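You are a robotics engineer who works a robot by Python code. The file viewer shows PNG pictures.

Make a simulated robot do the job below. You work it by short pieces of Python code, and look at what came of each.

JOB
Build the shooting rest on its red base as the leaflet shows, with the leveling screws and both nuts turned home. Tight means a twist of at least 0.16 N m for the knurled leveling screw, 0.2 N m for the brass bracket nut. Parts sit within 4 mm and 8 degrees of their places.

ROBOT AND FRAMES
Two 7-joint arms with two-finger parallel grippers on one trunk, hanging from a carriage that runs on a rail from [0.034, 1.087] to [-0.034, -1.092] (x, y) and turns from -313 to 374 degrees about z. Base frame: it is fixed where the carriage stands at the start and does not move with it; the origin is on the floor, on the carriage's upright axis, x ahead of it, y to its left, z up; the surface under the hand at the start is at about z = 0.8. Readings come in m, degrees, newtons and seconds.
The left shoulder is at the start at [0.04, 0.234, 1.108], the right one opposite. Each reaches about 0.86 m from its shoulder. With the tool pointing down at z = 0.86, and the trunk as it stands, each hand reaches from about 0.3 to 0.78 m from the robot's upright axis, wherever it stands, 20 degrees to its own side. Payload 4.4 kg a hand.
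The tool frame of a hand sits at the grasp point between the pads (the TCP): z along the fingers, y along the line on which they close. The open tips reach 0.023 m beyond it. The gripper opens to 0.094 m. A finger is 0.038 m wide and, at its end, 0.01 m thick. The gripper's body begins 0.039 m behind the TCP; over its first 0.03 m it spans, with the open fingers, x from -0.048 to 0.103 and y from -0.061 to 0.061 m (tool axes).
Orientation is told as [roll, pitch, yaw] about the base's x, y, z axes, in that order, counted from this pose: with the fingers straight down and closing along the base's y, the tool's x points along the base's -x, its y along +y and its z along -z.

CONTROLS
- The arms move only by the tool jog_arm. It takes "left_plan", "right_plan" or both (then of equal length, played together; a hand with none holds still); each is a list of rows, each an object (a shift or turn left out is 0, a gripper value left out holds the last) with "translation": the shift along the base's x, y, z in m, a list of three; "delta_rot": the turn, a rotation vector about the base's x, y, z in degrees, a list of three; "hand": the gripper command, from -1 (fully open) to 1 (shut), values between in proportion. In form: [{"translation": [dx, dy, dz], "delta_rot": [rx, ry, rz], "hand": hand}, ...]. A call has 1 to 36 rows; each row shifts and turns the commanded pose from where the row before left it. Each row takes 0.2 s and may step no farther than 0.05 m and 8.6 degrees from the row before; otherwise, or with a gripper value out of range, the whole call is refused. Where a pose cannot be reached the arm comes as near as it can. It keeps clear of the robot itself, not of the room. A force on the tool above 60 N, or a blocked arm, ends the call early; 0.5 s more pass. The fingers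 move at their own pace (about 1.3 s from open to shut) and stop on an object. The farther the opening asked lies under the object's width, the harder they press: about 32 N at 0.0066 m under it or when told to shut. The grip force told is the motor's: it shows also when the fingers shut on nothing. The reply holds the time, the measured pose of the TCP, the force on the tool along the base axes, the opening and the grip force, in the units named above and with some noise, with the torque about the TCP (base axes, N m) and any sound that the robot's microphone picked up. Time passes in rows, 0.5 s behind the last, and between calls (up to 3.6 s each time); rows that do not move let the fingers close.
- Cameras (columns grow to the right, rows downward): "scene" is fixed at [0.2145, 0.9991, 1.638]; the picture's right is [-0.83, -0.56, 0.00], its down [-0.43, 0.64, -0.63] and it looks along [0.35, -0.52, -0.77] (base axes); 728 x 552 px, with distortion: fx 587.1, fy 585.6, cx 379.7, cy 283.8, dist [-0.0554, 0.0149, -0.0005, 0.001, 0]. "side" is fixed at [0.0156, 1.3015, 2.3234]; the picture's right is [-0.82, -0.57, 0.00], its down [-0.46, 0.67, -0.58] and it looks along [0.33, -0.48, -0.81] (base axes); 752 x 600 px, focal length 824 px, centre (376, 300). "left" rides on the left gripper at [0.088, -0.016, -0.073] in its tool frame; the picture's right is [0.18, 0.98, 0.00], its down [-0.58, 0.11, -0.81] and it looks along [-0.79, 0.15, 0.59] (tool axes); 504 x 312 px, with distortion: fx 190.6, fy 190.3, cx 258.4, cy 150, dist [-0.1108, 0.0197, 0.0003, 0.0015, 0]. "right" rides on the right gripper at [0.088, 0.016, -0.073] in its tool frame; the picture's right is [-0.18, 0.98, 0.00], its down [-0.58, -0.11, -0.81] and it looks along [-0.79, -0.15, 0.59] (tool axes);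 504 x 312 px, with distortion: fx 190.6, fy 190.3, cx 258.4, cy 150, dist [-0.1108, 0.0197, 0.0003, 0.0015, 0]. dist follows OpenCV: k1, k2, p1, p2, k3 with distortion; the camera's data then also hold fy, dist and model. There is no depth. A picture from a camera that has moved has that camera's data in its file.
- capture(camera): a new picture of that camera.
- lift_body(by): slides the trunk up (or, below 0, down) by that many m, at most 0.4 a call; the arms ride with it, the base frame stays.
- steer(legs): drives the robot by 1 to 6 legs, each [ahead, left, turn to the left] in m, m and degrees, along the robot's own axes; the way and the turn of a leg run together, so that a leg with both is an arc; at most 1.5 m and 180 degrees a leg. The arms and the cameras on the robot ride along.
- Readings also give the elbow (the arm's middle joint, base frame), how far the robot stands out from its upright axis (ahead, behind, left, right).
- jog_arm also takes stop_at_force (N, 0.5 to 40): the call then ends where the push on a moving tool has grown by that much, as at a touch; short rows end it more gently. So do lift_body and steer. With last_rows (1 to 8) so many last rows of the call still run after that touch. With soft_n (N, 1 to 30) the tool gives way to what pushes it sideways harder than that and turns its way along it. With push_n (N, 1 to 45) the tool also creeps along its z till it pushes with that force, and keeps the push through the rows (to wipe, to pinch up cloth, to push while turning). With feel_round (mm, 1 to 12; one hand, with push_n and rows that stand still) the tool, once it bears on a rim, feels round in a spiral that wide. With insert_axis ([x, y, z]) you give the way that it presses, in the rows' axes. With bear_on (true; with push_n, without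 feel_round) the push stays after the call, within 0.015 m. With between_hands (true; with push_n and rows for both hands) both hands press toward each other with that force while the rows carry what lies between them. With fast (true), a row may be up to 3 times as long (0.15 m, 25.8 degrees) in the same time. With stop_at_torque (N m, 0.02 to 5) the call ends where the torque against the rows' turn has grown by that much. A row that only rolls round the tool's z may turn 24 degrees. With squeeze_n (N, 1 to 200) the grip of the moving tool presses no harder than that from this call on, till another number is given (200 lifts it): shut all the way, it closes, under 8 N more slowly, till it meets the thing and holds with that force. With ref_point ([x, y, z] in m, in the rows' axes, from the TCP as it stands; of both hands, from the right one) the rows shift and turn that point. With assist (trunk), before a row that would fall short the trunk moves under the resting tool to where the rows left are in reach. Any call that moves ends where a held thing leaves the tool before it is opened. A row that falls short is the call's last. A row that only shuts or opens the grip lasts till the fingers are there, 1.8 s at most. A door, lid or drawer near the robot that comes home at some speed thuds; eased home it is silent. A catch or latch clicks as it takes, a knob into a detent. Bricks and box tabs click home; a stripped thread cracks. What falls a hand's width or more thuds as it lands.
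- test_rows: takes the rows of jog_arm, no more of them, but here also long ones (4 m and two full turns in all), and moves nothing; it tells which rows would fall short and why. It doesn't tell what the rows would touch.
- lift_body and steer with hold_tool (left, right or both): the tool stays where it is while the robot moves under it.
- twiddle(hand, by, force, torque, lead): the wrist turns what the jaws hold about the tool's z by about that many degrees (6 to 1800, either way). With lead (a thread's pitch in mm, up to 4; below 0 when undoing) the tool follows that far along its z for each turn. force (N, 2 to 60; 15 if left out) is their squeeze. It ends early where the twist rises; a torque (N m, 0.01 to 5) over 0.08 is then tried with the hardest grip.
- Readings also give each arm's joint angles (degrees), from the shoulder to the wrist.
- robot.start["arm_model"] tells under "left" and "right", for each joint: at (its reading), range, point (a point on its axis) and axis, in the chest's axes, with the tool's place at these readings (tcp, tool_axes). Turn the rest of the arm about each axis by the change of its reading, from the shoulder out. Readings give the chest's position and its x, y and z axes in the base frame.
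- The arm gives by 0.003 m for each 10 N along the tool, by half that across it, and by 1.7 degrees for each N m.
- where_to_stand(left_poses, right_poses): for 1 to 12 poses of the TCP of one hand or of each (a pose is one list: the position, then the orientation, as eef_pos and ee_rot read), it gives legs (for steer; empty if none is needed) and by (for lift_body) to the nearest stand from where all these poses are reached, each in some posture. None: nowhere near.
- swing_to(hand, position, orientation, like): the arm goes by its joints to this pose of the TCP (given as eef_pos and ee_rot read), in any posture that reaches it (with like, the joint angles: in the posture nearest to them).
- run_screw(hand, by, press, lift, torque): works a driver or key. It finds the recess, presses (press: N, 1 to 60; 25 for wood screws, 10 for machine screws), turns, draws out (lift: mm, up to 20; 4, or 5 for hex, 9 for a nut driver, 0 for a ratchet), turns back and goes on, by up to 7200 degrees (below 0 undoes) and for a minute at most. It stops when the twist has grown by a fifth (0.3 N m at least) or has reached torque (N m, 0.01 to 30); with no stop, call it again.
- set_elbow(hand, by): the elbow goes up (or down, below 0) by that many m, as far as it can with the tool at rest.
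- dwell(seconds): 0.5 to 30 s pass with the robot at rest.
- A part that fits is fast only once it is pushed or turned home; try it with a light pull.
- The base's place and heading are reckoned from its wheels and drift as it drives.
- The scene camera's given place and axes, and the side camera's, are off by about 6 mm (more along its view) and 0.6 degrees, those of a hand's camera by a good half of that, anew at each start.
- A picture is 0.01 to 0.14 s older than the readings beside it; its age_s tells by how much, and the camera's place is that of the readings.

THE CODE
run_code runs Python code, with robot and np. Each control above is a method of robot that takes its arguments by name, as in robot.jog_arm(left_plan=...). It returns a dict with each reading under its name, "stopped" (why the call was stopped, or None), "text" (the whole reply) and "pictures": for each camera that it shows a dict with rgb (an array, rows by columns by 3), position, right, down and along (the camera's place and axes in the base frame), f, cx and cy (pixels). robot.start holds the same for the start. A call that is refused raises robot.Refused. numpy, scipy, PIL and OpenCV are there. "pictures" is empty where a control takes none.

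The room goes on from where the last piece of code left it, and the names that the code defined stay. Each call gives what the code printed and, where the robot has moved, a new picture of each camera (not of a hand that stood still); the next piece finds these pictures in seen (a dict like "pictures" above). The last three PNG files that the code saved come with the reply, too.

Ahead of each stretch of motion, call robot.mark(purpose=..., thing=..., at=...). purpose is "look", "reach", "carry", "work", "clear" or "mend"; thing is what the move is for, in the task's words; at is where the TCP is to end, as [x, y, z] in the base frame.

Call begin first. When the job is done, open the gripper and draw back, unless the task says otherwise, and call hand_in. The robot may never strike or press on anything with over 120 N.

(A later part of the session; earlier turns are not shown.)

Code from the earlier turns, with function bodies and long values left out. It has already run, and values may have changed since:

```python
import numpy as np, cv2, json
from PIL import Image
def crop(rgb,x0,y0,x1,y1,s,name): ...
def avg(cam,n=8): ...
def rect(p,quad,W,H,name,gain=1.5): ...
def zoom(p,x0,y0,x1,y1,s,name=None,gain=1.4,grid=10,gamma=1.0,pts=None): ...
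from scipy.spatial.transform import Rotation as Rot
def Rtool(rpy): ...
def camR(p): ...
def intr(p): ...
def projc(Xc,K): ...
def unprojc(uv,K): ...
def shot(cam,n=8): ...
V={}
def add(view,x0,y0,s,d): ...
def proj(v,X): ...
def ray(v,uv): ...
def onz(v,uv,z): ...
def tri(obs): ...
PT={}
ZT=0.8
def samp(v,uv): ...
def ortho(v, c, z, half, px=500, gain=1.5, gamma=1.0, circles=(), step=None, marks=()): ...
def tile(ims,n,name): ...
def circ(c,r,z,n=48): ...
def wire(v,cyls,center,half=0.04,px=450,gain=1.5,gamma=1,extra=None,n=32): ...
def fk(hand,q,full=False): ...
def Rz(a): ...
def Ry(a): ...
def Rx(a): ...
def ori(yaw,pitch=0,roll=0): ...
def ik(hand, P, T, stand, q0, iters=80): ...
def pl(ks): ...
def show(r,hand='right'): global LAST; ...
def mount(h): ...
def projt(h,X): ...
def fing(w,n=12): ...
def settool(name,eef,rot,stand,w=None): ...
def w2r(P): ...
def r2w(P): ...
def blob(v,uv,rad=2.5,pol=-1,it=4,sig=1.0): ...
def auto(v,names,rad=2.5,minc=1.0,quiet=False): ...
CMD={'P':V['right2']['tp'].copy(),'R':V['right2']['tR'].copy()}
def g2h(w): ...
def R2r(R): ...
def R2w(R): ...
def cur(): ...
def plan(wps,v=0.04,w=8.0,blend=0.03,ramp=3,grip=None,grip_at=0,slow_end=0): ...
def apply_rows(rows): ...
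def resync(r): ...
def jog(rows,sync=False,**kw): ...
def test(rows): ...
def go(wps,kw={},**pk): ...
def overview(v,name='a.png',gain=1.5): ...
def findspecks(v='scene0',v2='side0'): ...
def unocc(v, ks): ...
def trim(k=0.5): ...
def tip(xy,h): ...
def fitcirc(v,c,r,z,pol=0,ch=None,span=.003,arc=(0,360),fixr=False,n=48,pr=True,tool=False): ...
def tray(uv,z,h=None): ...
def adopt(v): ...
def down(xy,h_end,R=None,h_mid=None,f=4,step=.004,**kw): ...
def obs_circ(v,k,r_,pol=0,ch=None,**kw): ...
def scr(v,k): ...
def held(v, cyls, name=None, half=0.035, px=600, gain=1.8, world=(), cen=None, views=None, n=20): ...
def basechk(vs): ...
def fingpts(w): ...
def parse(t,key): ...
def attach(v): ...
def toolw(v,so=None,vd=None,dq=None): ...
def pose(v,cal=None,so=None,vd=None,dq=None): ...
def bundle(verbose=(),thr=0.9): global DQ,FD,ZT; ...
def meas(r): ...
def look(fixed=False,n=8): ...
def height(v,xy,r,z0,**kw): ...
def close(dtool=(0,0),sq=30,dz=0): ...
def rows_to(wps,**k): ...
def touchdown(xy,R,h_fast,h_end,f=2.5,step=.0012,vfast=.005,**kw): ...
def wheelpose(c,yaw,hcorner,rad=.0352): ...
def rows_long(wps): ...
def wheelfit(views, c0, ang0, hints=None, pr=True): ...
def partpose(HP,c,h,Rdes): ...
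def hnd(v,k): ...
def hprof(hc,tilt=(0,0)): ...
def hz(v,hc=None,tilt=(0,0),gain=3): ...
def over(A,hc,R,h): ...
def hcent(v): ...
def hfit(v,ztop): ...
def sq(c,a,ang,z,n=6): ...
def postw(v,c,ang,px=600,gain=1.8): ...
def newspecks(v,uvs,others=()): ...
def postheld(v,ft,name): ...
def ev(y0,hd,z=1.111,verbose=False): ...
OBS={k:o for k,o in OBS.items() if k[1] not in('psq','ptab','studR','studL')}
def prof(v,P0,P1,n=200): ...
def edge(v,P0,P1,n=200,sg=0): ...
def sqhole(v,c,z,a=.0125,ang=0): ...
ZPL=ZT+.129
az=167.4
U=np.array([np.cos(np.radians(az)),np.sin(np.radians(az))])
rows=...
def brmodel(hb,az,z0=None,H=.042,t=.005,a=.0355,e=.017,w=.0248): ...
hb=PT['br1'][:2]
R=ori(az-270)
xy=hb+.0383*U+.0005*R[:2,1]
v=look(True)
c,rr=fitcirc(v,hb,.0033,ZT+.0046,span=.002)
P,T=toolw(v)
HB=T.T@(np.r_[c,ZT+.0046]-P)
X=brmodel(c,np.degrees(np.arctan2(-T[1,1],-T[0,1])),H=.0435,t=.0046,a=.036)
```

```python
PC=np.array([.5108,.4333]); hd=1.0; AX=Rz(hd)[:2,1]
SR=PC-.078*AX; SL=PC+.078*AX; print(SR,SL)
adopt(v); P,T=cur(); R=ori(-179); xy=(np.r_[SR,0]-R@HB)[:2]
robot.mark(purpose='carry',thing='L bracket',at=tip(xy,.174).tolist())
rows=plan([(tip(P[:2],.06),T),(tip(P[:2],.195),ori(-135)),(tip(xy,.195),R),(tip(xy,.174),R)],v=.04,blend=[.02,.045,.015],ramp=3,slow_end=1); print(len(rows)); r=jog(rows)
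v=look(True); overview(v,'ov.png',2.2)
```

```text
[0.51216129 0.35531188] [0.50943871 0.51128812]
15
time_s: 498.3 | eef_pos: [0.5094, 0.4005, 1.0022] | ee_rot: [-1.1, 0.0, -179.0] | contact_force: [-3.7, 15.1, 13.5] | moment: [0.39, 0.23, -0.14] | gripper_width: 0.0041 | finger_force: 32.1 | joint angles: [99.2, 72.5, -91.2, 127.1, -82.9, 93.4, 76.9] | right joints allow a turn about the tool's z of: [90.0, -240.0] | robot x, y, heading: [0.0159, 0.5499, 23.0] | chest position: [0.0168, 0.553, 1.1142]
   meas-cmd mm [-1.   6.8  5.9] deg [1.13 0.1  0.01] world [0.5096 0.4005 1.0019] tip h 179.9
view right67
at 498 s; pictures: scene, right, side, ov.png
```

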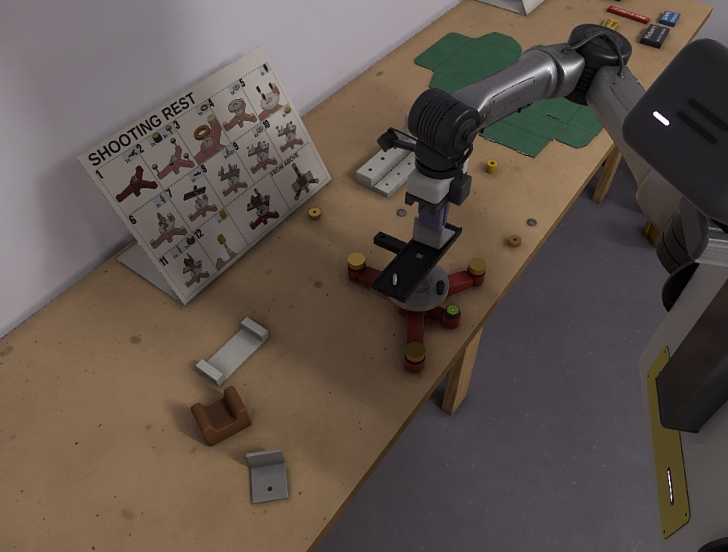

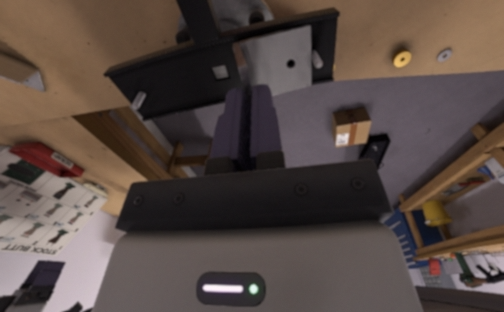

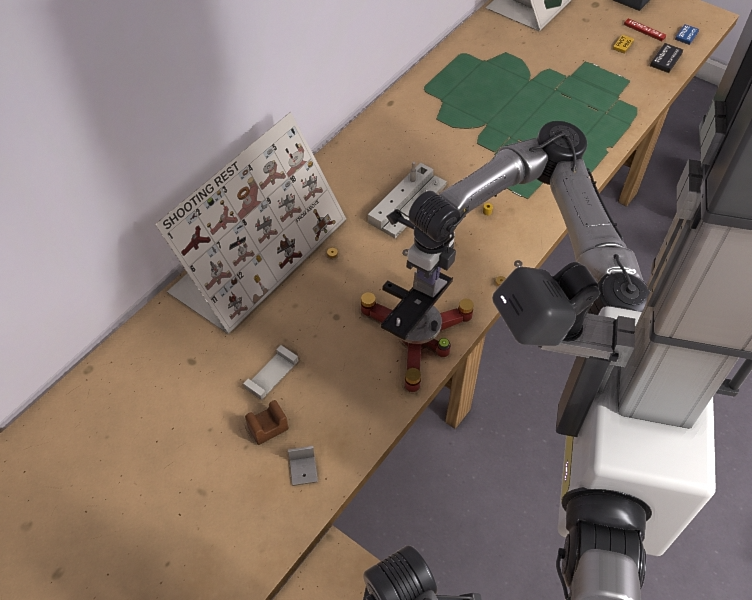

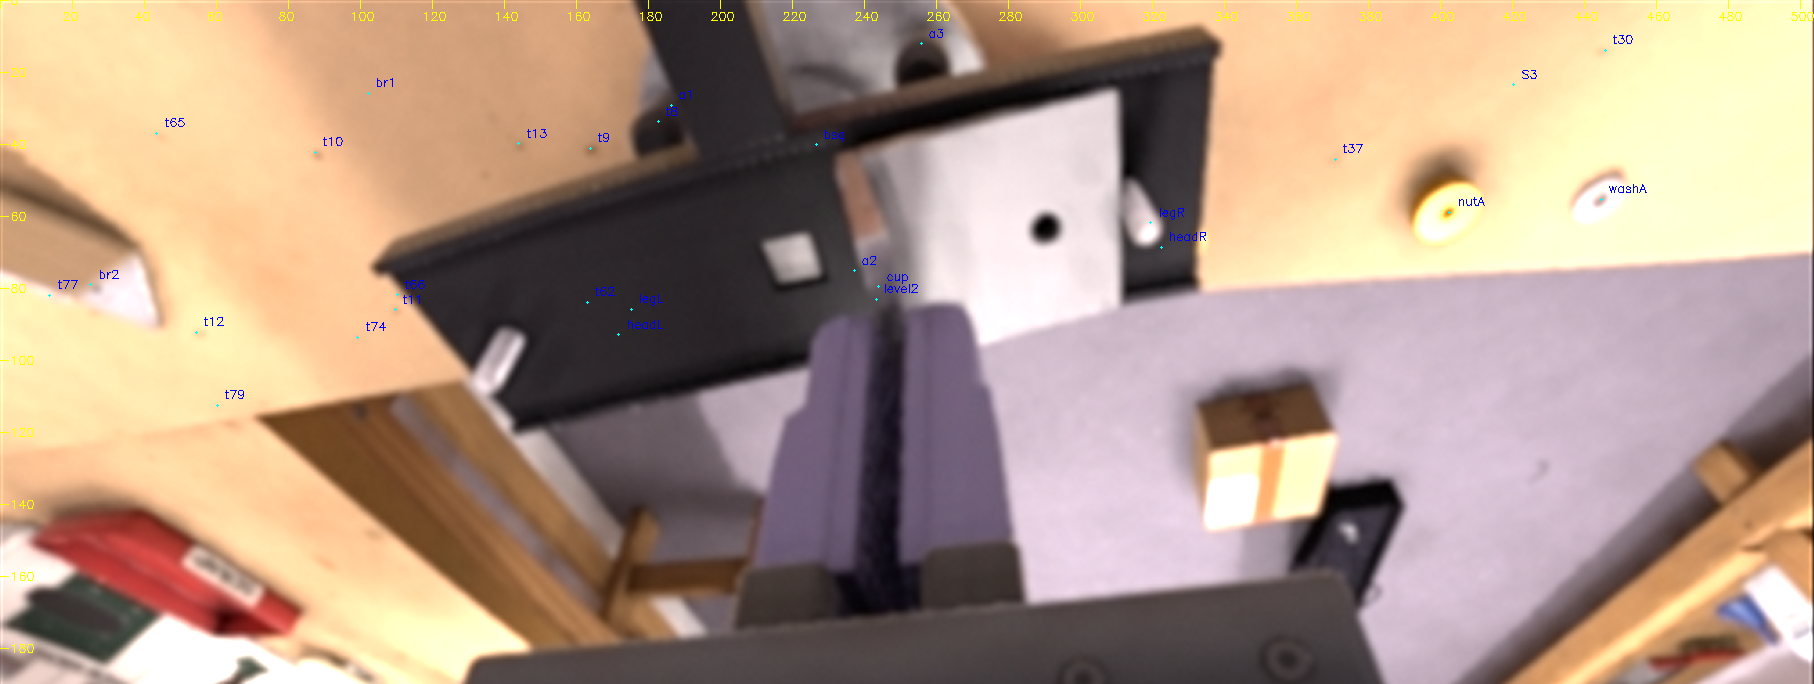

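```python
print(r['text'])
k=v[5:]; ims=[]
for vv in ('scene64','scene'+k,'side64','side'+k):
    c=np.r_[PC,ZT+.12]; u=proj(vv,c); C,R_=pose(vv); hp=.13*V[vv]['K'][0]/((c-C)@R_)[2]
    ims.append(zoom(V[vv],u[0]-hp,u[1]-hp,u[0]+hp,u[1]+hp,441/hp,None,2.0,0,1)[:880,:880])
tile(ims[:2],2,'a.png'); tile(ims[2:],2,'b.png')
Image.fromarray(zoom(V[v],190,0,350,130,10,None,1.8,10,1)).save('c.png')
p=CMD['P'].copy()
Q=np.cumsum([x['translation'] for x in rows],0); Q=Q-Q[-1]+p; print(np.c_[Q[:,:2],(Q[:,2]-.023-ZT)*1e3].round(3))
```

```text
time_s: 498.3
left_eef_pos: [0.1685, 1.0204, 1.0894]
left_ee_rot: [0.1, -0.1, 23.0]
left_contact_force: [0.1, -0.1, 0.4]
left_moment: [0.0, 0.02, -0.02]
left_gripper_width: 0.094
left_finger_force: 0.0
left_joint angles: [-2.3, 108.9, 19.3, 132.6, 115.1, -89.0, 46.1]
left_elbow: [-0.1402, 1.1199, 1.2444]
right_eef_pos: [0.5094, 0.4005, 1.0022]
right_ee_rot: [-1.1, 0.0, -179.0]
right_contact_force: [-3.7, 15.1, 13.5]
right_moment: [0.39, 0.23, -0.14]
right_gripper_width: 0.0041
right_finger_force: 32.1
right_joint angles: [99.2, 72.5, -91.2, 127.1, -82.9, 93.4, 76.9]
right_elbow: [0.4105, 0.083, 1.1387]
right joints allow a turn about the tool's z of: [90.0, -240.0]
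trunk travel left (down, up): [-0.329, 0.441]
robot x, y, heading: [0.0159, 0.5499, 23.0]
stands out: [0.498, 0.094, 0.668, 0.65]
chest position: [0.0168, 0.553, 1.1142]
chest axes: [[0.9212, 0.3892, 0.001], [-0.3892, 0.9212, 0.0017], [-0.0003, -0.002, 1.0]]
[[  0.509   0.619  26.401]
 [  0.509   0.619  51.01 ]
 [  0.509   0.619  79.226]
 [  0.509   0.619 109.885]
 [  0.509   0.619 140.571]
 [  0.509   0.617 169.587]
 [  0.509   0.601 189.124]
 [  0.51    0.573 195.   ]
 [  0.51    0.536 195.   ]
 [  0.51    0.499 195.   ]
 [  0.51    0.462 195.   ]
 [  0.51    0.425 195.   ]
 [  0.51    0.403 194.49 ]
 [  0.51    0.394 183.228]
 [  0.51    0.394 174.   ]]
at 498 s; pictures: a.png, b.png, c.png
```

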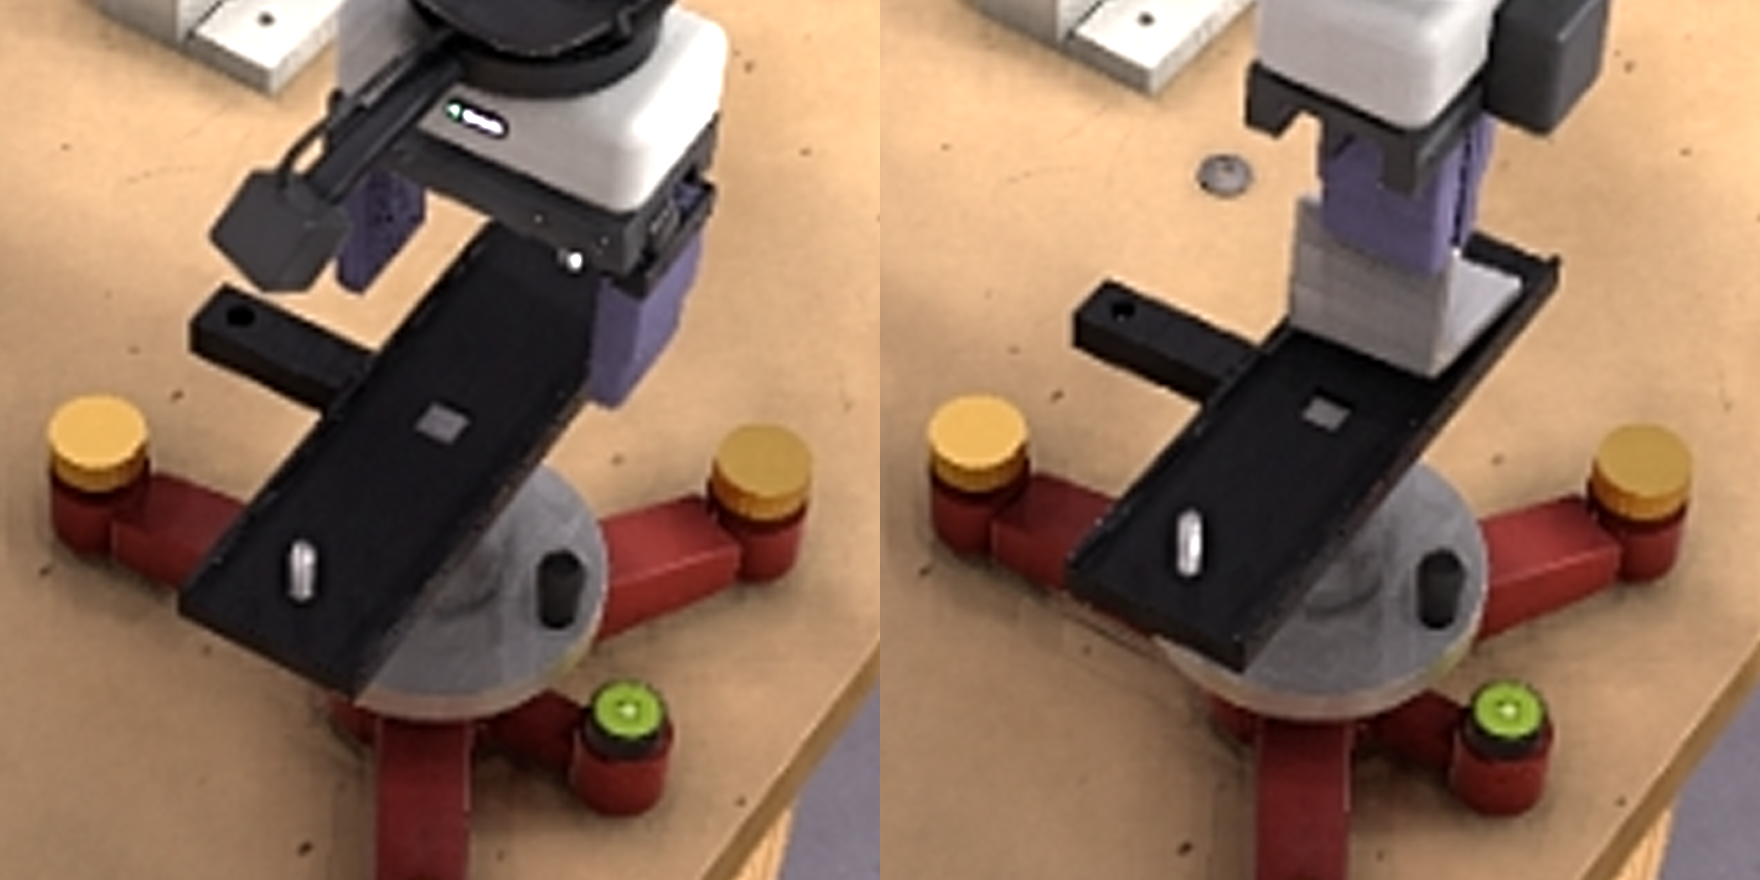

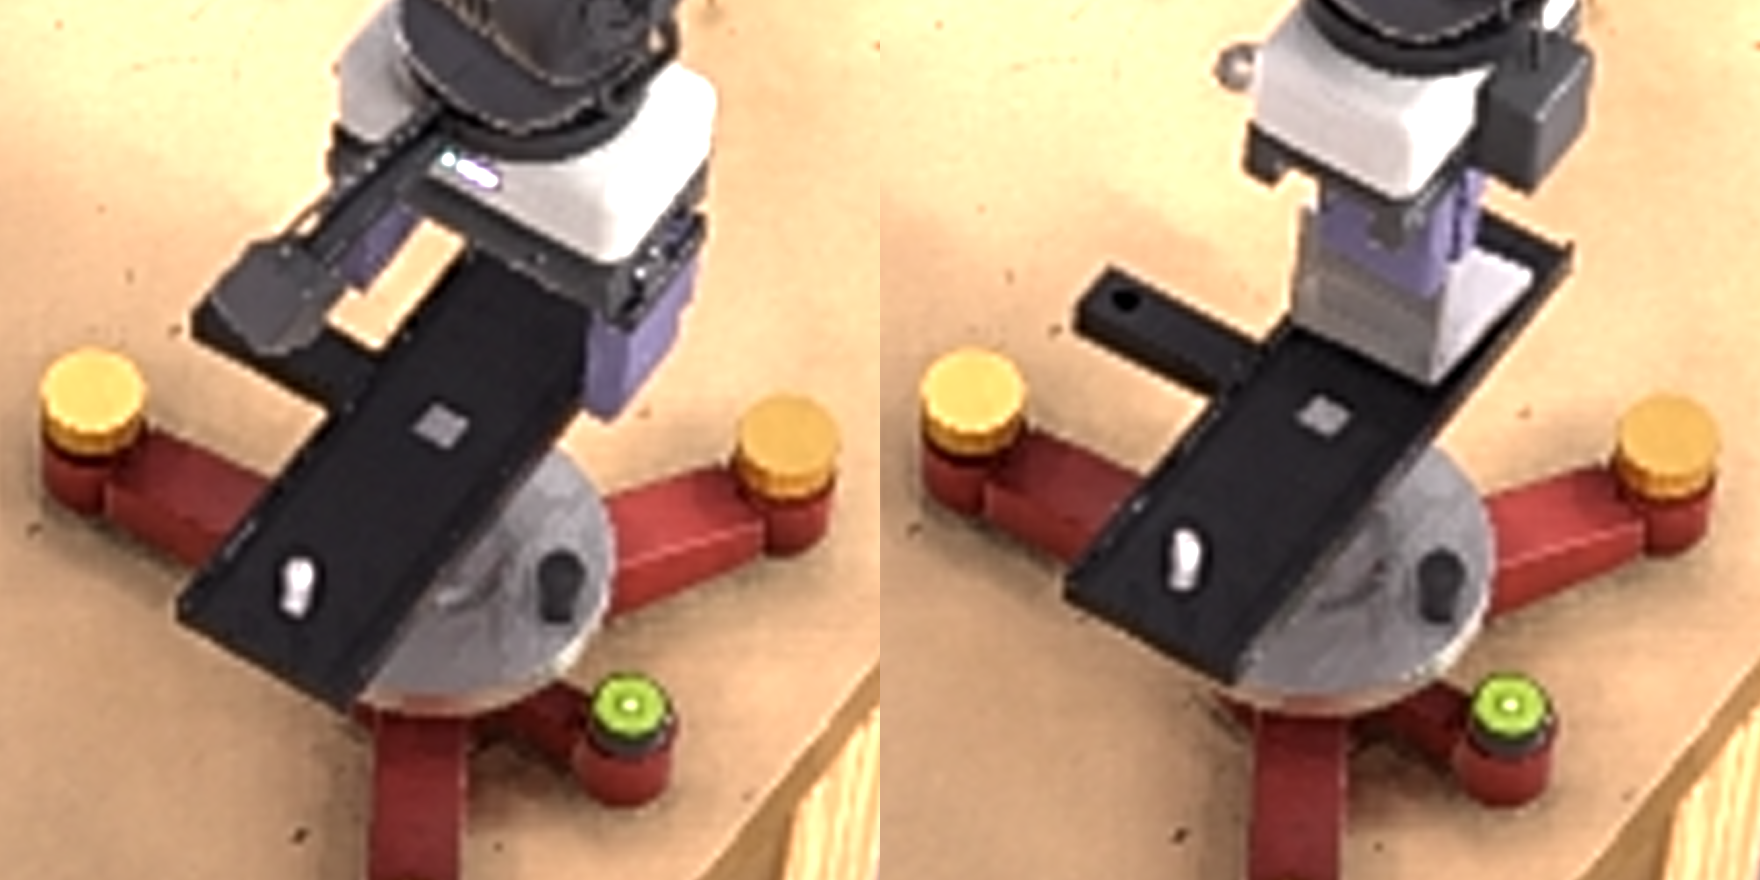

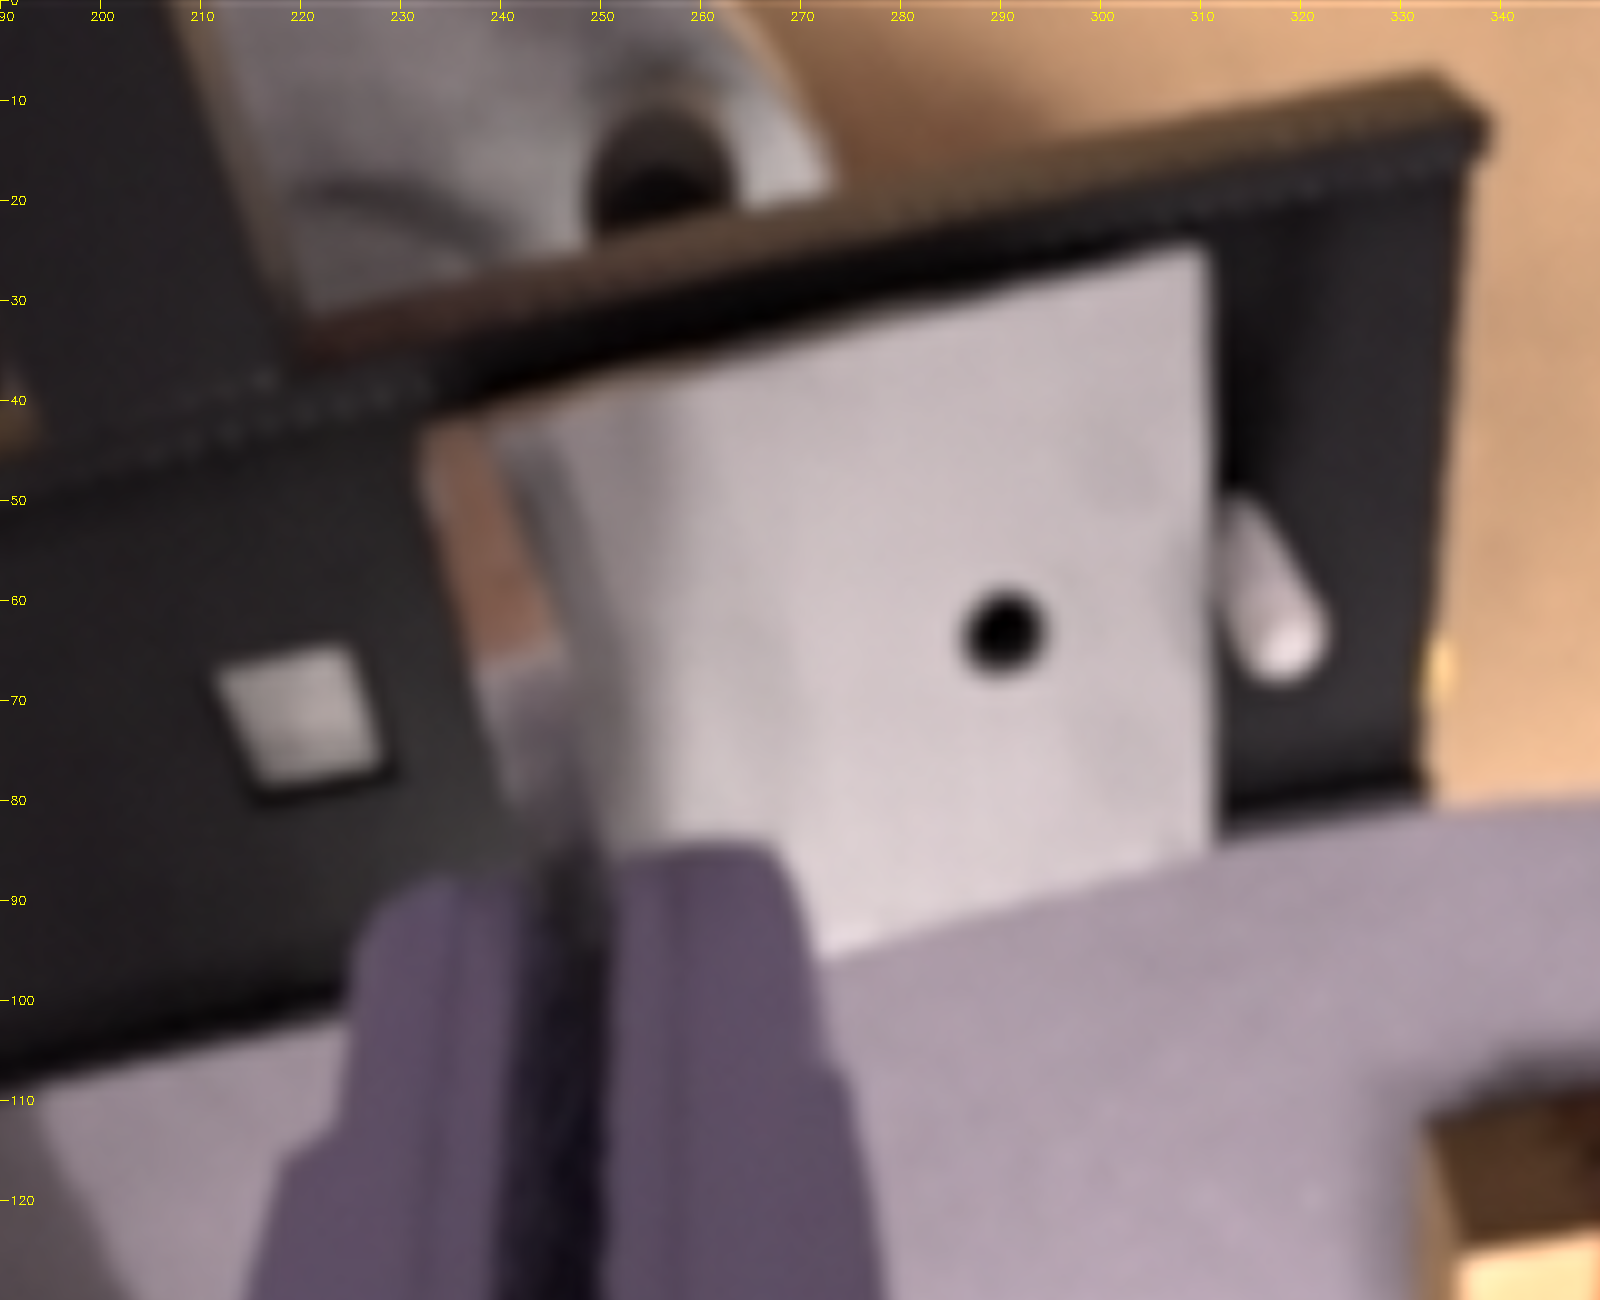

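```python
from scipy.optimize import least_squares
auto(v,['t10','t13','t9','t12','t65','t37','t30','t74','t79'],2.5,.8); bundle(())
P,T=toolw(v); print(P,(P[2]-.023-ZT)*1e3)
# bracket frame: u toward upright (+y), w toward +x, z up, origin hole at underside
t=.0048;a=.036;e=.017;w=.0248;Hh=.044
M=np.array([[w,-e,t],[-w,-e,t],[0,0,t],[w,a,t],[w,a+t,Hh],[w,a,Hh],[w,a+t,0]])
uvh=np.array([[310.7,24.3],[311.7,84.8],[290.3,63.4],[238.5,42.8],[237.5,67.8],[246,65.5],[231.8,42.8]])-.5
vv='scene'+v[5:]; c=np.r_[PC,ZT+.12]; u=proj(vv,c); C,R_=pose(vv); hp=.13*V[vv]['K'][0]/((c-C)@R_)[2]
Ms=np.array([[-w,a+t,0],[w,a+t,0],[w,a+t,Hh],[-w,-e,t]]); us=(np.array([[1436,377],[1291,321],[1297,204],[1521,281]])-[880,0])/(441/hp)+u-hp
def f(x):
    Rb=Rot.from_rotvec(x[3:]).as_matrix(); return np.r_[(proj(v,M@Rb.T+x[:3])-uvh).ravel(),.7*(proj(vv,Ms@Rb.T+x[:3])-us).ravel()]
s=least_squares(f,[.511,.375,ZT+.13,.2,0,0]); x=s.x; Rb=Rot.from_rotvec(x[3:]).as_matrix()
print(x[:3],np.degrees(x[3:]),s.fun.round(1))
for n,m in dict(free1=[w,-e,0],free2=[-w,-e,0],heel1=[w,a+t,0],heel2=[-w,a+t,0],top1=[w,a+t/2,Hh],top2=[-w,a+t/2,Hh]).items():
    X=Rb@m+x[:3]; print(n,X[:2].round(4),'h %.1f'%((X[2]-ZT)*1e3),'tool',((T.T@(X-P))*1e3).round(1))
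```

```text
right67 t10(4.7,1.1) t13(2.5,0.8) t9(4.3,0.7) t12(3.5,1.2) t37(2.2,0.2) t30(2.9,1.2)
  res right65 t6 [-0.71 -1.25]
ZT 0.7990 cost 414.2 camR [3.1 2.8 2. ] [-0.05  0.21  0.19] DQ [-0.04 -0.02 -0.03 -0.04  0.03 -0.05  0.02]
stand [ 0.2 -0.5] 0.04 last view d right67 [ 0.6 -0.   0.6] [-0.02 -0.06 -0.07]
[0.50992792 0.39922143 1.00283638] 180.87845803231784
[0.5133472  0.3719335  0.92857241] [12.00732439  4.27688459  1.25870403] [ 0.   0.3 -0.2 -0.1  0.5 -0.6  0.3  0.5 -0.  -0.1 -0.2 -0.1 -0.   0.3
 -0.6  0.6 -0.9  0.4  0.1 -0.8  0.1 -0. ]
free1 [0.5383 0.356 ] h 124.3 tool [27.7 45.2 78.7]
free2 [0.4889 0.3546] h 127.8 tool [-21.8  45.7  75.2]
heel1 [0.5375 0.4126] h 136.3 tool [ 27.8 -11.6  67.8]
heel2 [0.4881 0.4111] h 139.9 tool [-21.7 -11.   64.2]
top1 [0.5409 0.4011] h 178.8 tool [31.  -0.9 25.1]
top2 [0.4914 0.3996] h 182.3 tool [-18.5  -0.3  21.6]
at 498 s; pictures: none, as the robot has not moved
```

```python
P,T=cur(); print(P,(P[2]-.023-ZT)*1e3)
robot.mark(purpose='mend',thing='L bracket',at=tip((.5095,.4145),.172).tolist())
rows=plan([tip((.5100,.4005),.1810),tip((.5095,.4085),.1775),tip((.5090,.4145),.1720)],v=.003,blend=.003,ramp=1); print(len(rows))
r=jog(rows)
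v=look(True); k=v[5:]; ims=[]
for vv in ('scene'+k,'side'+k):
    c=np.r_[PC,ZT+.13]; u=proj(vv,c); C,R_=pose(vv); hp=.11*V[vv]['K'][0]/((c-C)@R_)[2]
    ims.append(zoom(V[vv],u[0]-hp,u[1]-hp,u[0]+hp,u[1]+hp,441/hp,None,2.0,0,1)[:880,:880])
tile(ims,2,'a.png'); Image.fromarray(zoom(V[v],190,0,370,130,9,None,1.8,10,1)).save('c.png')
```

```text
[0.51067795 0.39368708 0.99599362] 174.03569692632757
9
time_s: 500.5 | eef_pos: [0.5084, 0.4157, 0.997] | ee_rot: [0.2, 0.3, -179.2] | contact_force: [-1.2, -0.7, 4.2] | moment: [-0.07, -0.16, -0.01] | gripper_width: 0.0039 | finger_force: 32.1 | joint angles: [98.3, 69.2, -91.5, 127.0, -84.2, 93.4, 80.0] | right joints allow a turn about the tool's z of: [90.0, -250.0] | robot x, y, heading: [0.0159, 0.5496, 23.0] | chest position: [0.0175, 0.5502, 1.1136]
   meas-cmd mm [-0.3  1.2  2.7] deg [-0.17 -0.22 -0.2 ] world [0.5087 0.4157 0.9966] tip h 174.7
view right68
at 501 s; pictures: scene, right, side, a.png, c.png
```

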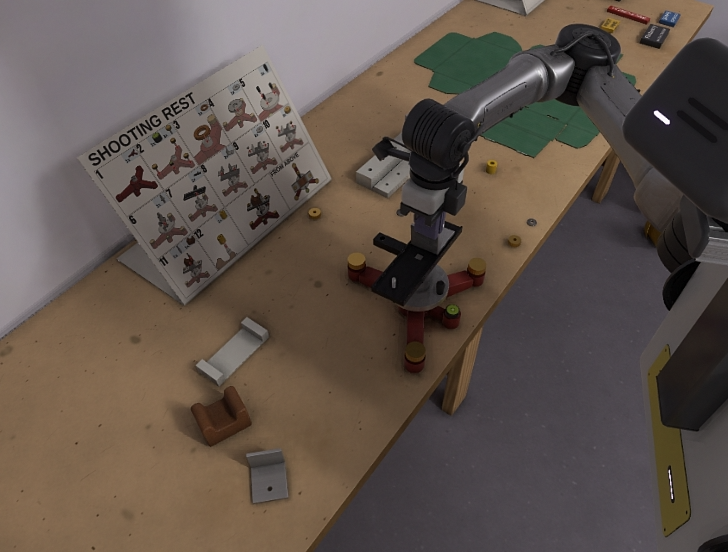

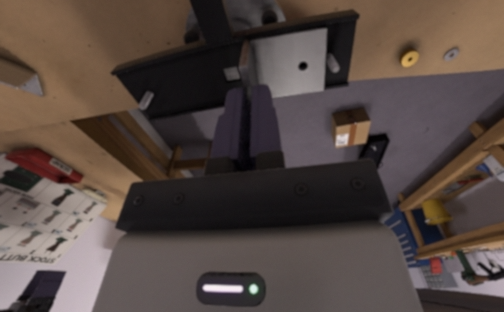

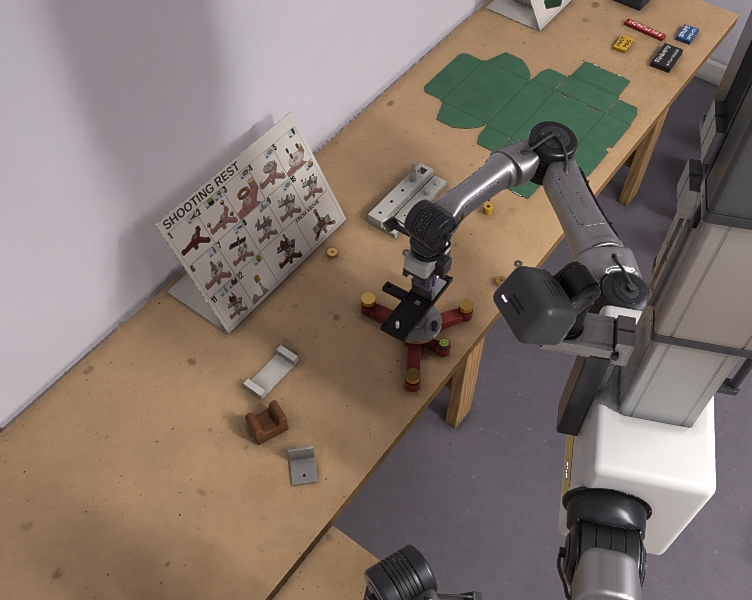

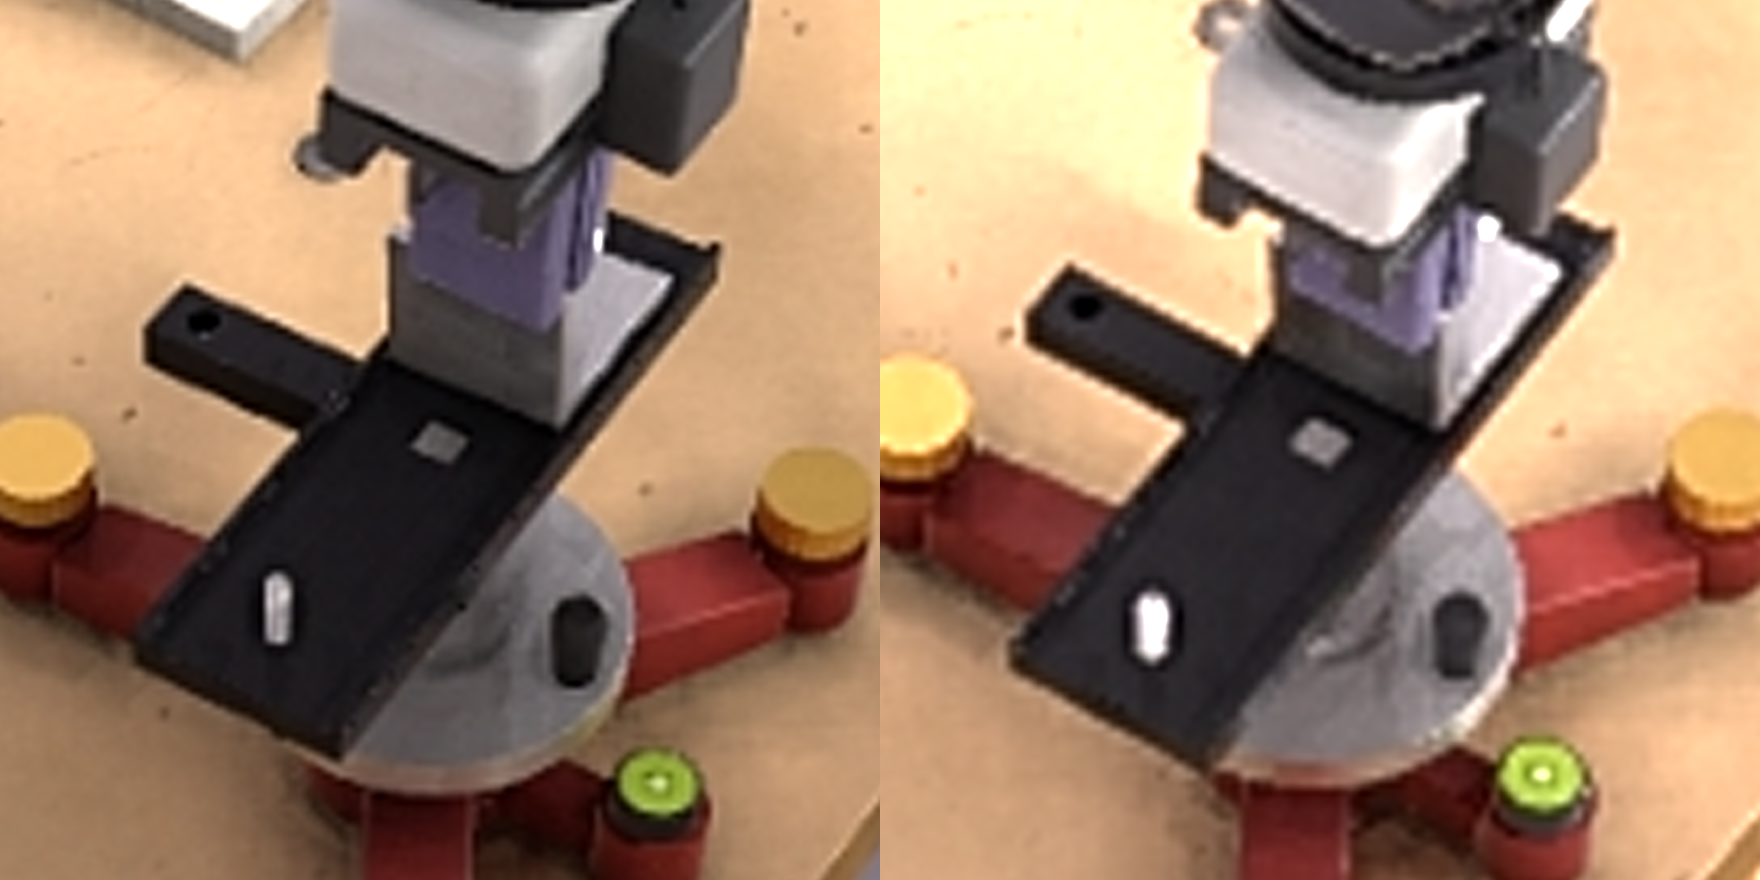

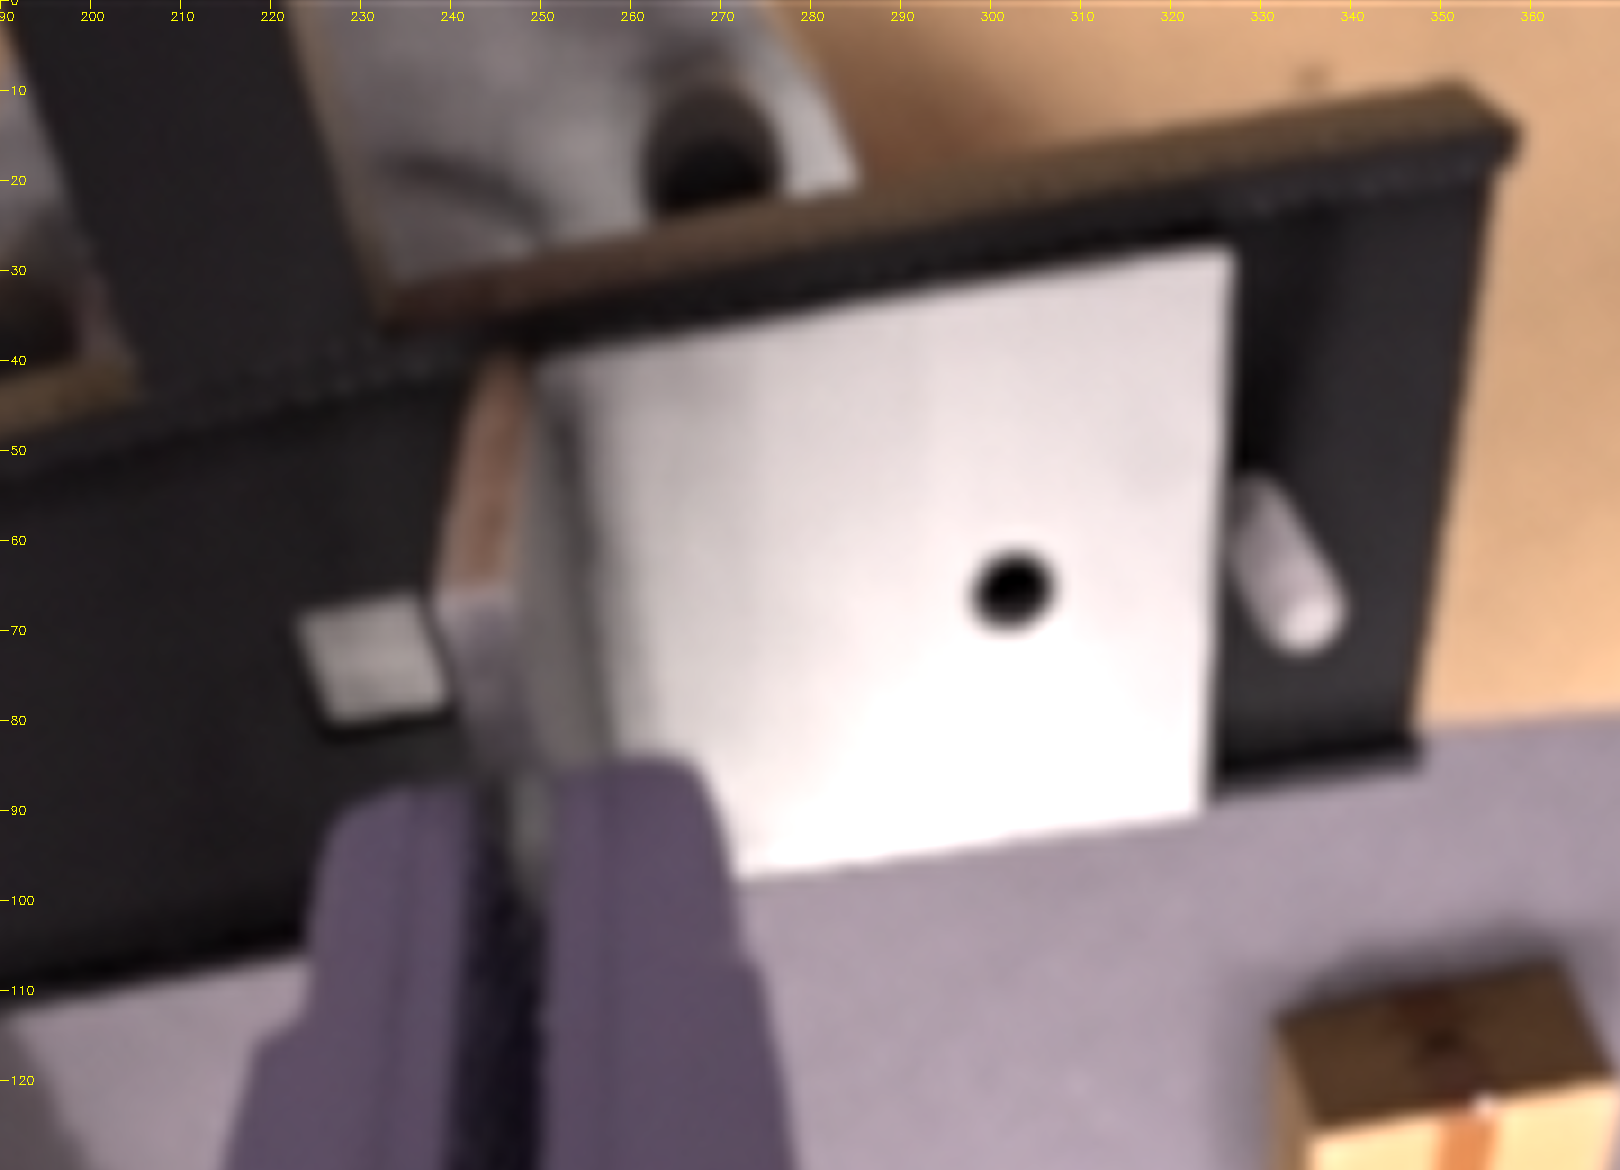

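```python
auto(v,['t10','t13','t9','t12','t65','t37','t30','t74','t79'],2.5,.8); bundle(())
adopt(v); P,T=cur(); print(P,(P[2]-.023-ZT)*1e3)
uvh=np.array([[1233,246],[1202,817],[1013,590],[535,370],[437,600],[515,592],[478,355]])/9+[190,0]-.5
def f(x):
    Rb=Rot.from_rotvec(x[3:]).as_matrix(); return (proj(v,M@Rb.T+x[:3])-uvh).ravel()
s=least_squares(f,[.511,.375,ZT+.13,.0,0,0]); x=s.x; Rb=Rot.from_rotvec(x[3:]).as_matrix()
print(x[:3],np.degrees(x[3:]),s.fun.round(1))
for n,m in dict(free1=[w,-e,0],free2=[-w,-e,0],heel1=[w,a+t,0],heel2=[-w,a+t,0],top1=[w,a+t/2,Hh],top2=[-w,a+t/2,Hh]).items():
    X=Rb@m+x[:3]; print(n,X[:2].round(4),'h %.1f'%((X[2]-ZT)*1e3),'tool',((T.T@(X-P))*1e3).round(1))
```

```text
right68 t10(4.5,1.0) t13(2.6,1.0) t9(5.0,0.9) t12(3.7,0.7) t37(1.9,0.9) t30(2.6,1.3)
ZT 0.7990 cost 417.4 camR [3.1 2.8 1.9] [-0.04  0.21  0.19] DQ [-0.04 -0.02 -0.03 -0.04  0.03 -0.05  0.03]
stand [ 0.2 -0.7] 0.04 last view d right68 [ 0.4 -0.5 -0.2] [-0.06 -0.05 -0.02]
[0.50873502 0.41398393 0.99670892] 174.70338090962966
[0.51334735 0.37600001 0.93123115] [0.57726219 4.15224899 0.43788806] [ 0.1  0.2 -0.1 -0.2  0.2  0.1 -0.1 -0.4  0.   0.3 -0.1 -0.4 -0.1  0.3]
free1 [0.5382 0.3592] h 130.3 tool [28.3 54.9 67.8]
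free2 [0.4887 0.3588] h 133.8 tool [-21.1  54.6  64. ]
heel1 [0.5378 0.417 ] h 130.9 tool [28.8 -2.9 67. ]
heel2 [0.4883 0.4166] h 134.4 tool [-20.7  -3.2  63.2]
top1 [0.541  0.4142] h 174.7 tool [32.2  0.2 23.1]
top2 [0.4915 0.4138] h 178.3 tool [-17.3  -0.1  19.3]
at 501 s; pictures: none, as the robot has not moved
```

```python
resync(LAST); CMD['P']=CMD['P']+[0,0,-.002]; P0,T0=toolw(v); CMD['P']=w2r(P0+[0,0,-.002]); CMD['R']=R2r(ori(-179))
xy=(.5120,.4140)
robot.mark(purpose='mend',thing='L bracket',at=tip(xy,.143).tolist())
rows=[{'hand':g2h(.018)}]+plan([(tip(xy,.160),ori(-179)),(tip(xy,.143),ori(-179))],v=.006,blend=.004,ramp=2)
r=jog(rows,stop_at_force=5)
v=look(True); k=v[5:]
auto(v,['t10','t13','t9','t12','t65','t37','t30','t74','t79'],2.5,.8); bundle(())
c,rr=fitcirc(v,(.512,.376),.0033,ZPL+.0048,span=.003)
X=brmodel(c,91,ZPL,H=.044,t=.0048,a=.036)
tile([wire(vv,[(c,.0033,None,ZPL+.0048),(SR,.003,ZPL,ZPL+.02)],np.r_[c+[0,.008],ZPL+.012],.05,880,2.0,1,X,12) for vv in (v,'scene'+k)],2,'a.png')
```

```text
time_s: 503.8 | eef_pos: [0.511, 0.4159, 0.966] | ee_rot: [-0.2, 0.1, -179.2] | contact_force: [0.6, -0.4, -0.2] | moment: [-0.02, 0.02, 0.03] | gripper_width: 0.018 | finger_force: 0.0 | joint angles: [94.5, 69.5, -92.9, 126.8, -88.0, 89.9, 79.4] | right joints allow a turn about the tool's z of: [90.0, -250.0] | robot x, y, heading: [0.0159, 0.5497, 23.0] | chest position: [0.0173, 0.5505, 1.1135]
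   meas-cmd mm [-0.7  1.7  0.6] deg [ 0.22 -0.02 -0.2 ] world [0.5113 0.4157 0.9656] tip h 143.6
view right69
right69 t10(5.3,0.5) t13(2.8,0.5) t9(5.0,0.6) t12(4.2,0.1) t37(1.9,0.6)
ZT 0.7990 cost 419.5 camR [3.1 2.8 1.9] [-0.04  0.2   0.19] DQ [-0.04 -0.02 -0.03 -0.04  0.02 -0.05  0.03]
stand [ 0.2 -0.8] 0.05 last view d right69 [ 0.3 -0.5 -0.1] [ 0.01 -0.02 -0.  ]
right69 circle [0.5113 0.3767] r 3.31 mad 0.04
at 504 s; pictures: scene, right, side, a.png
```

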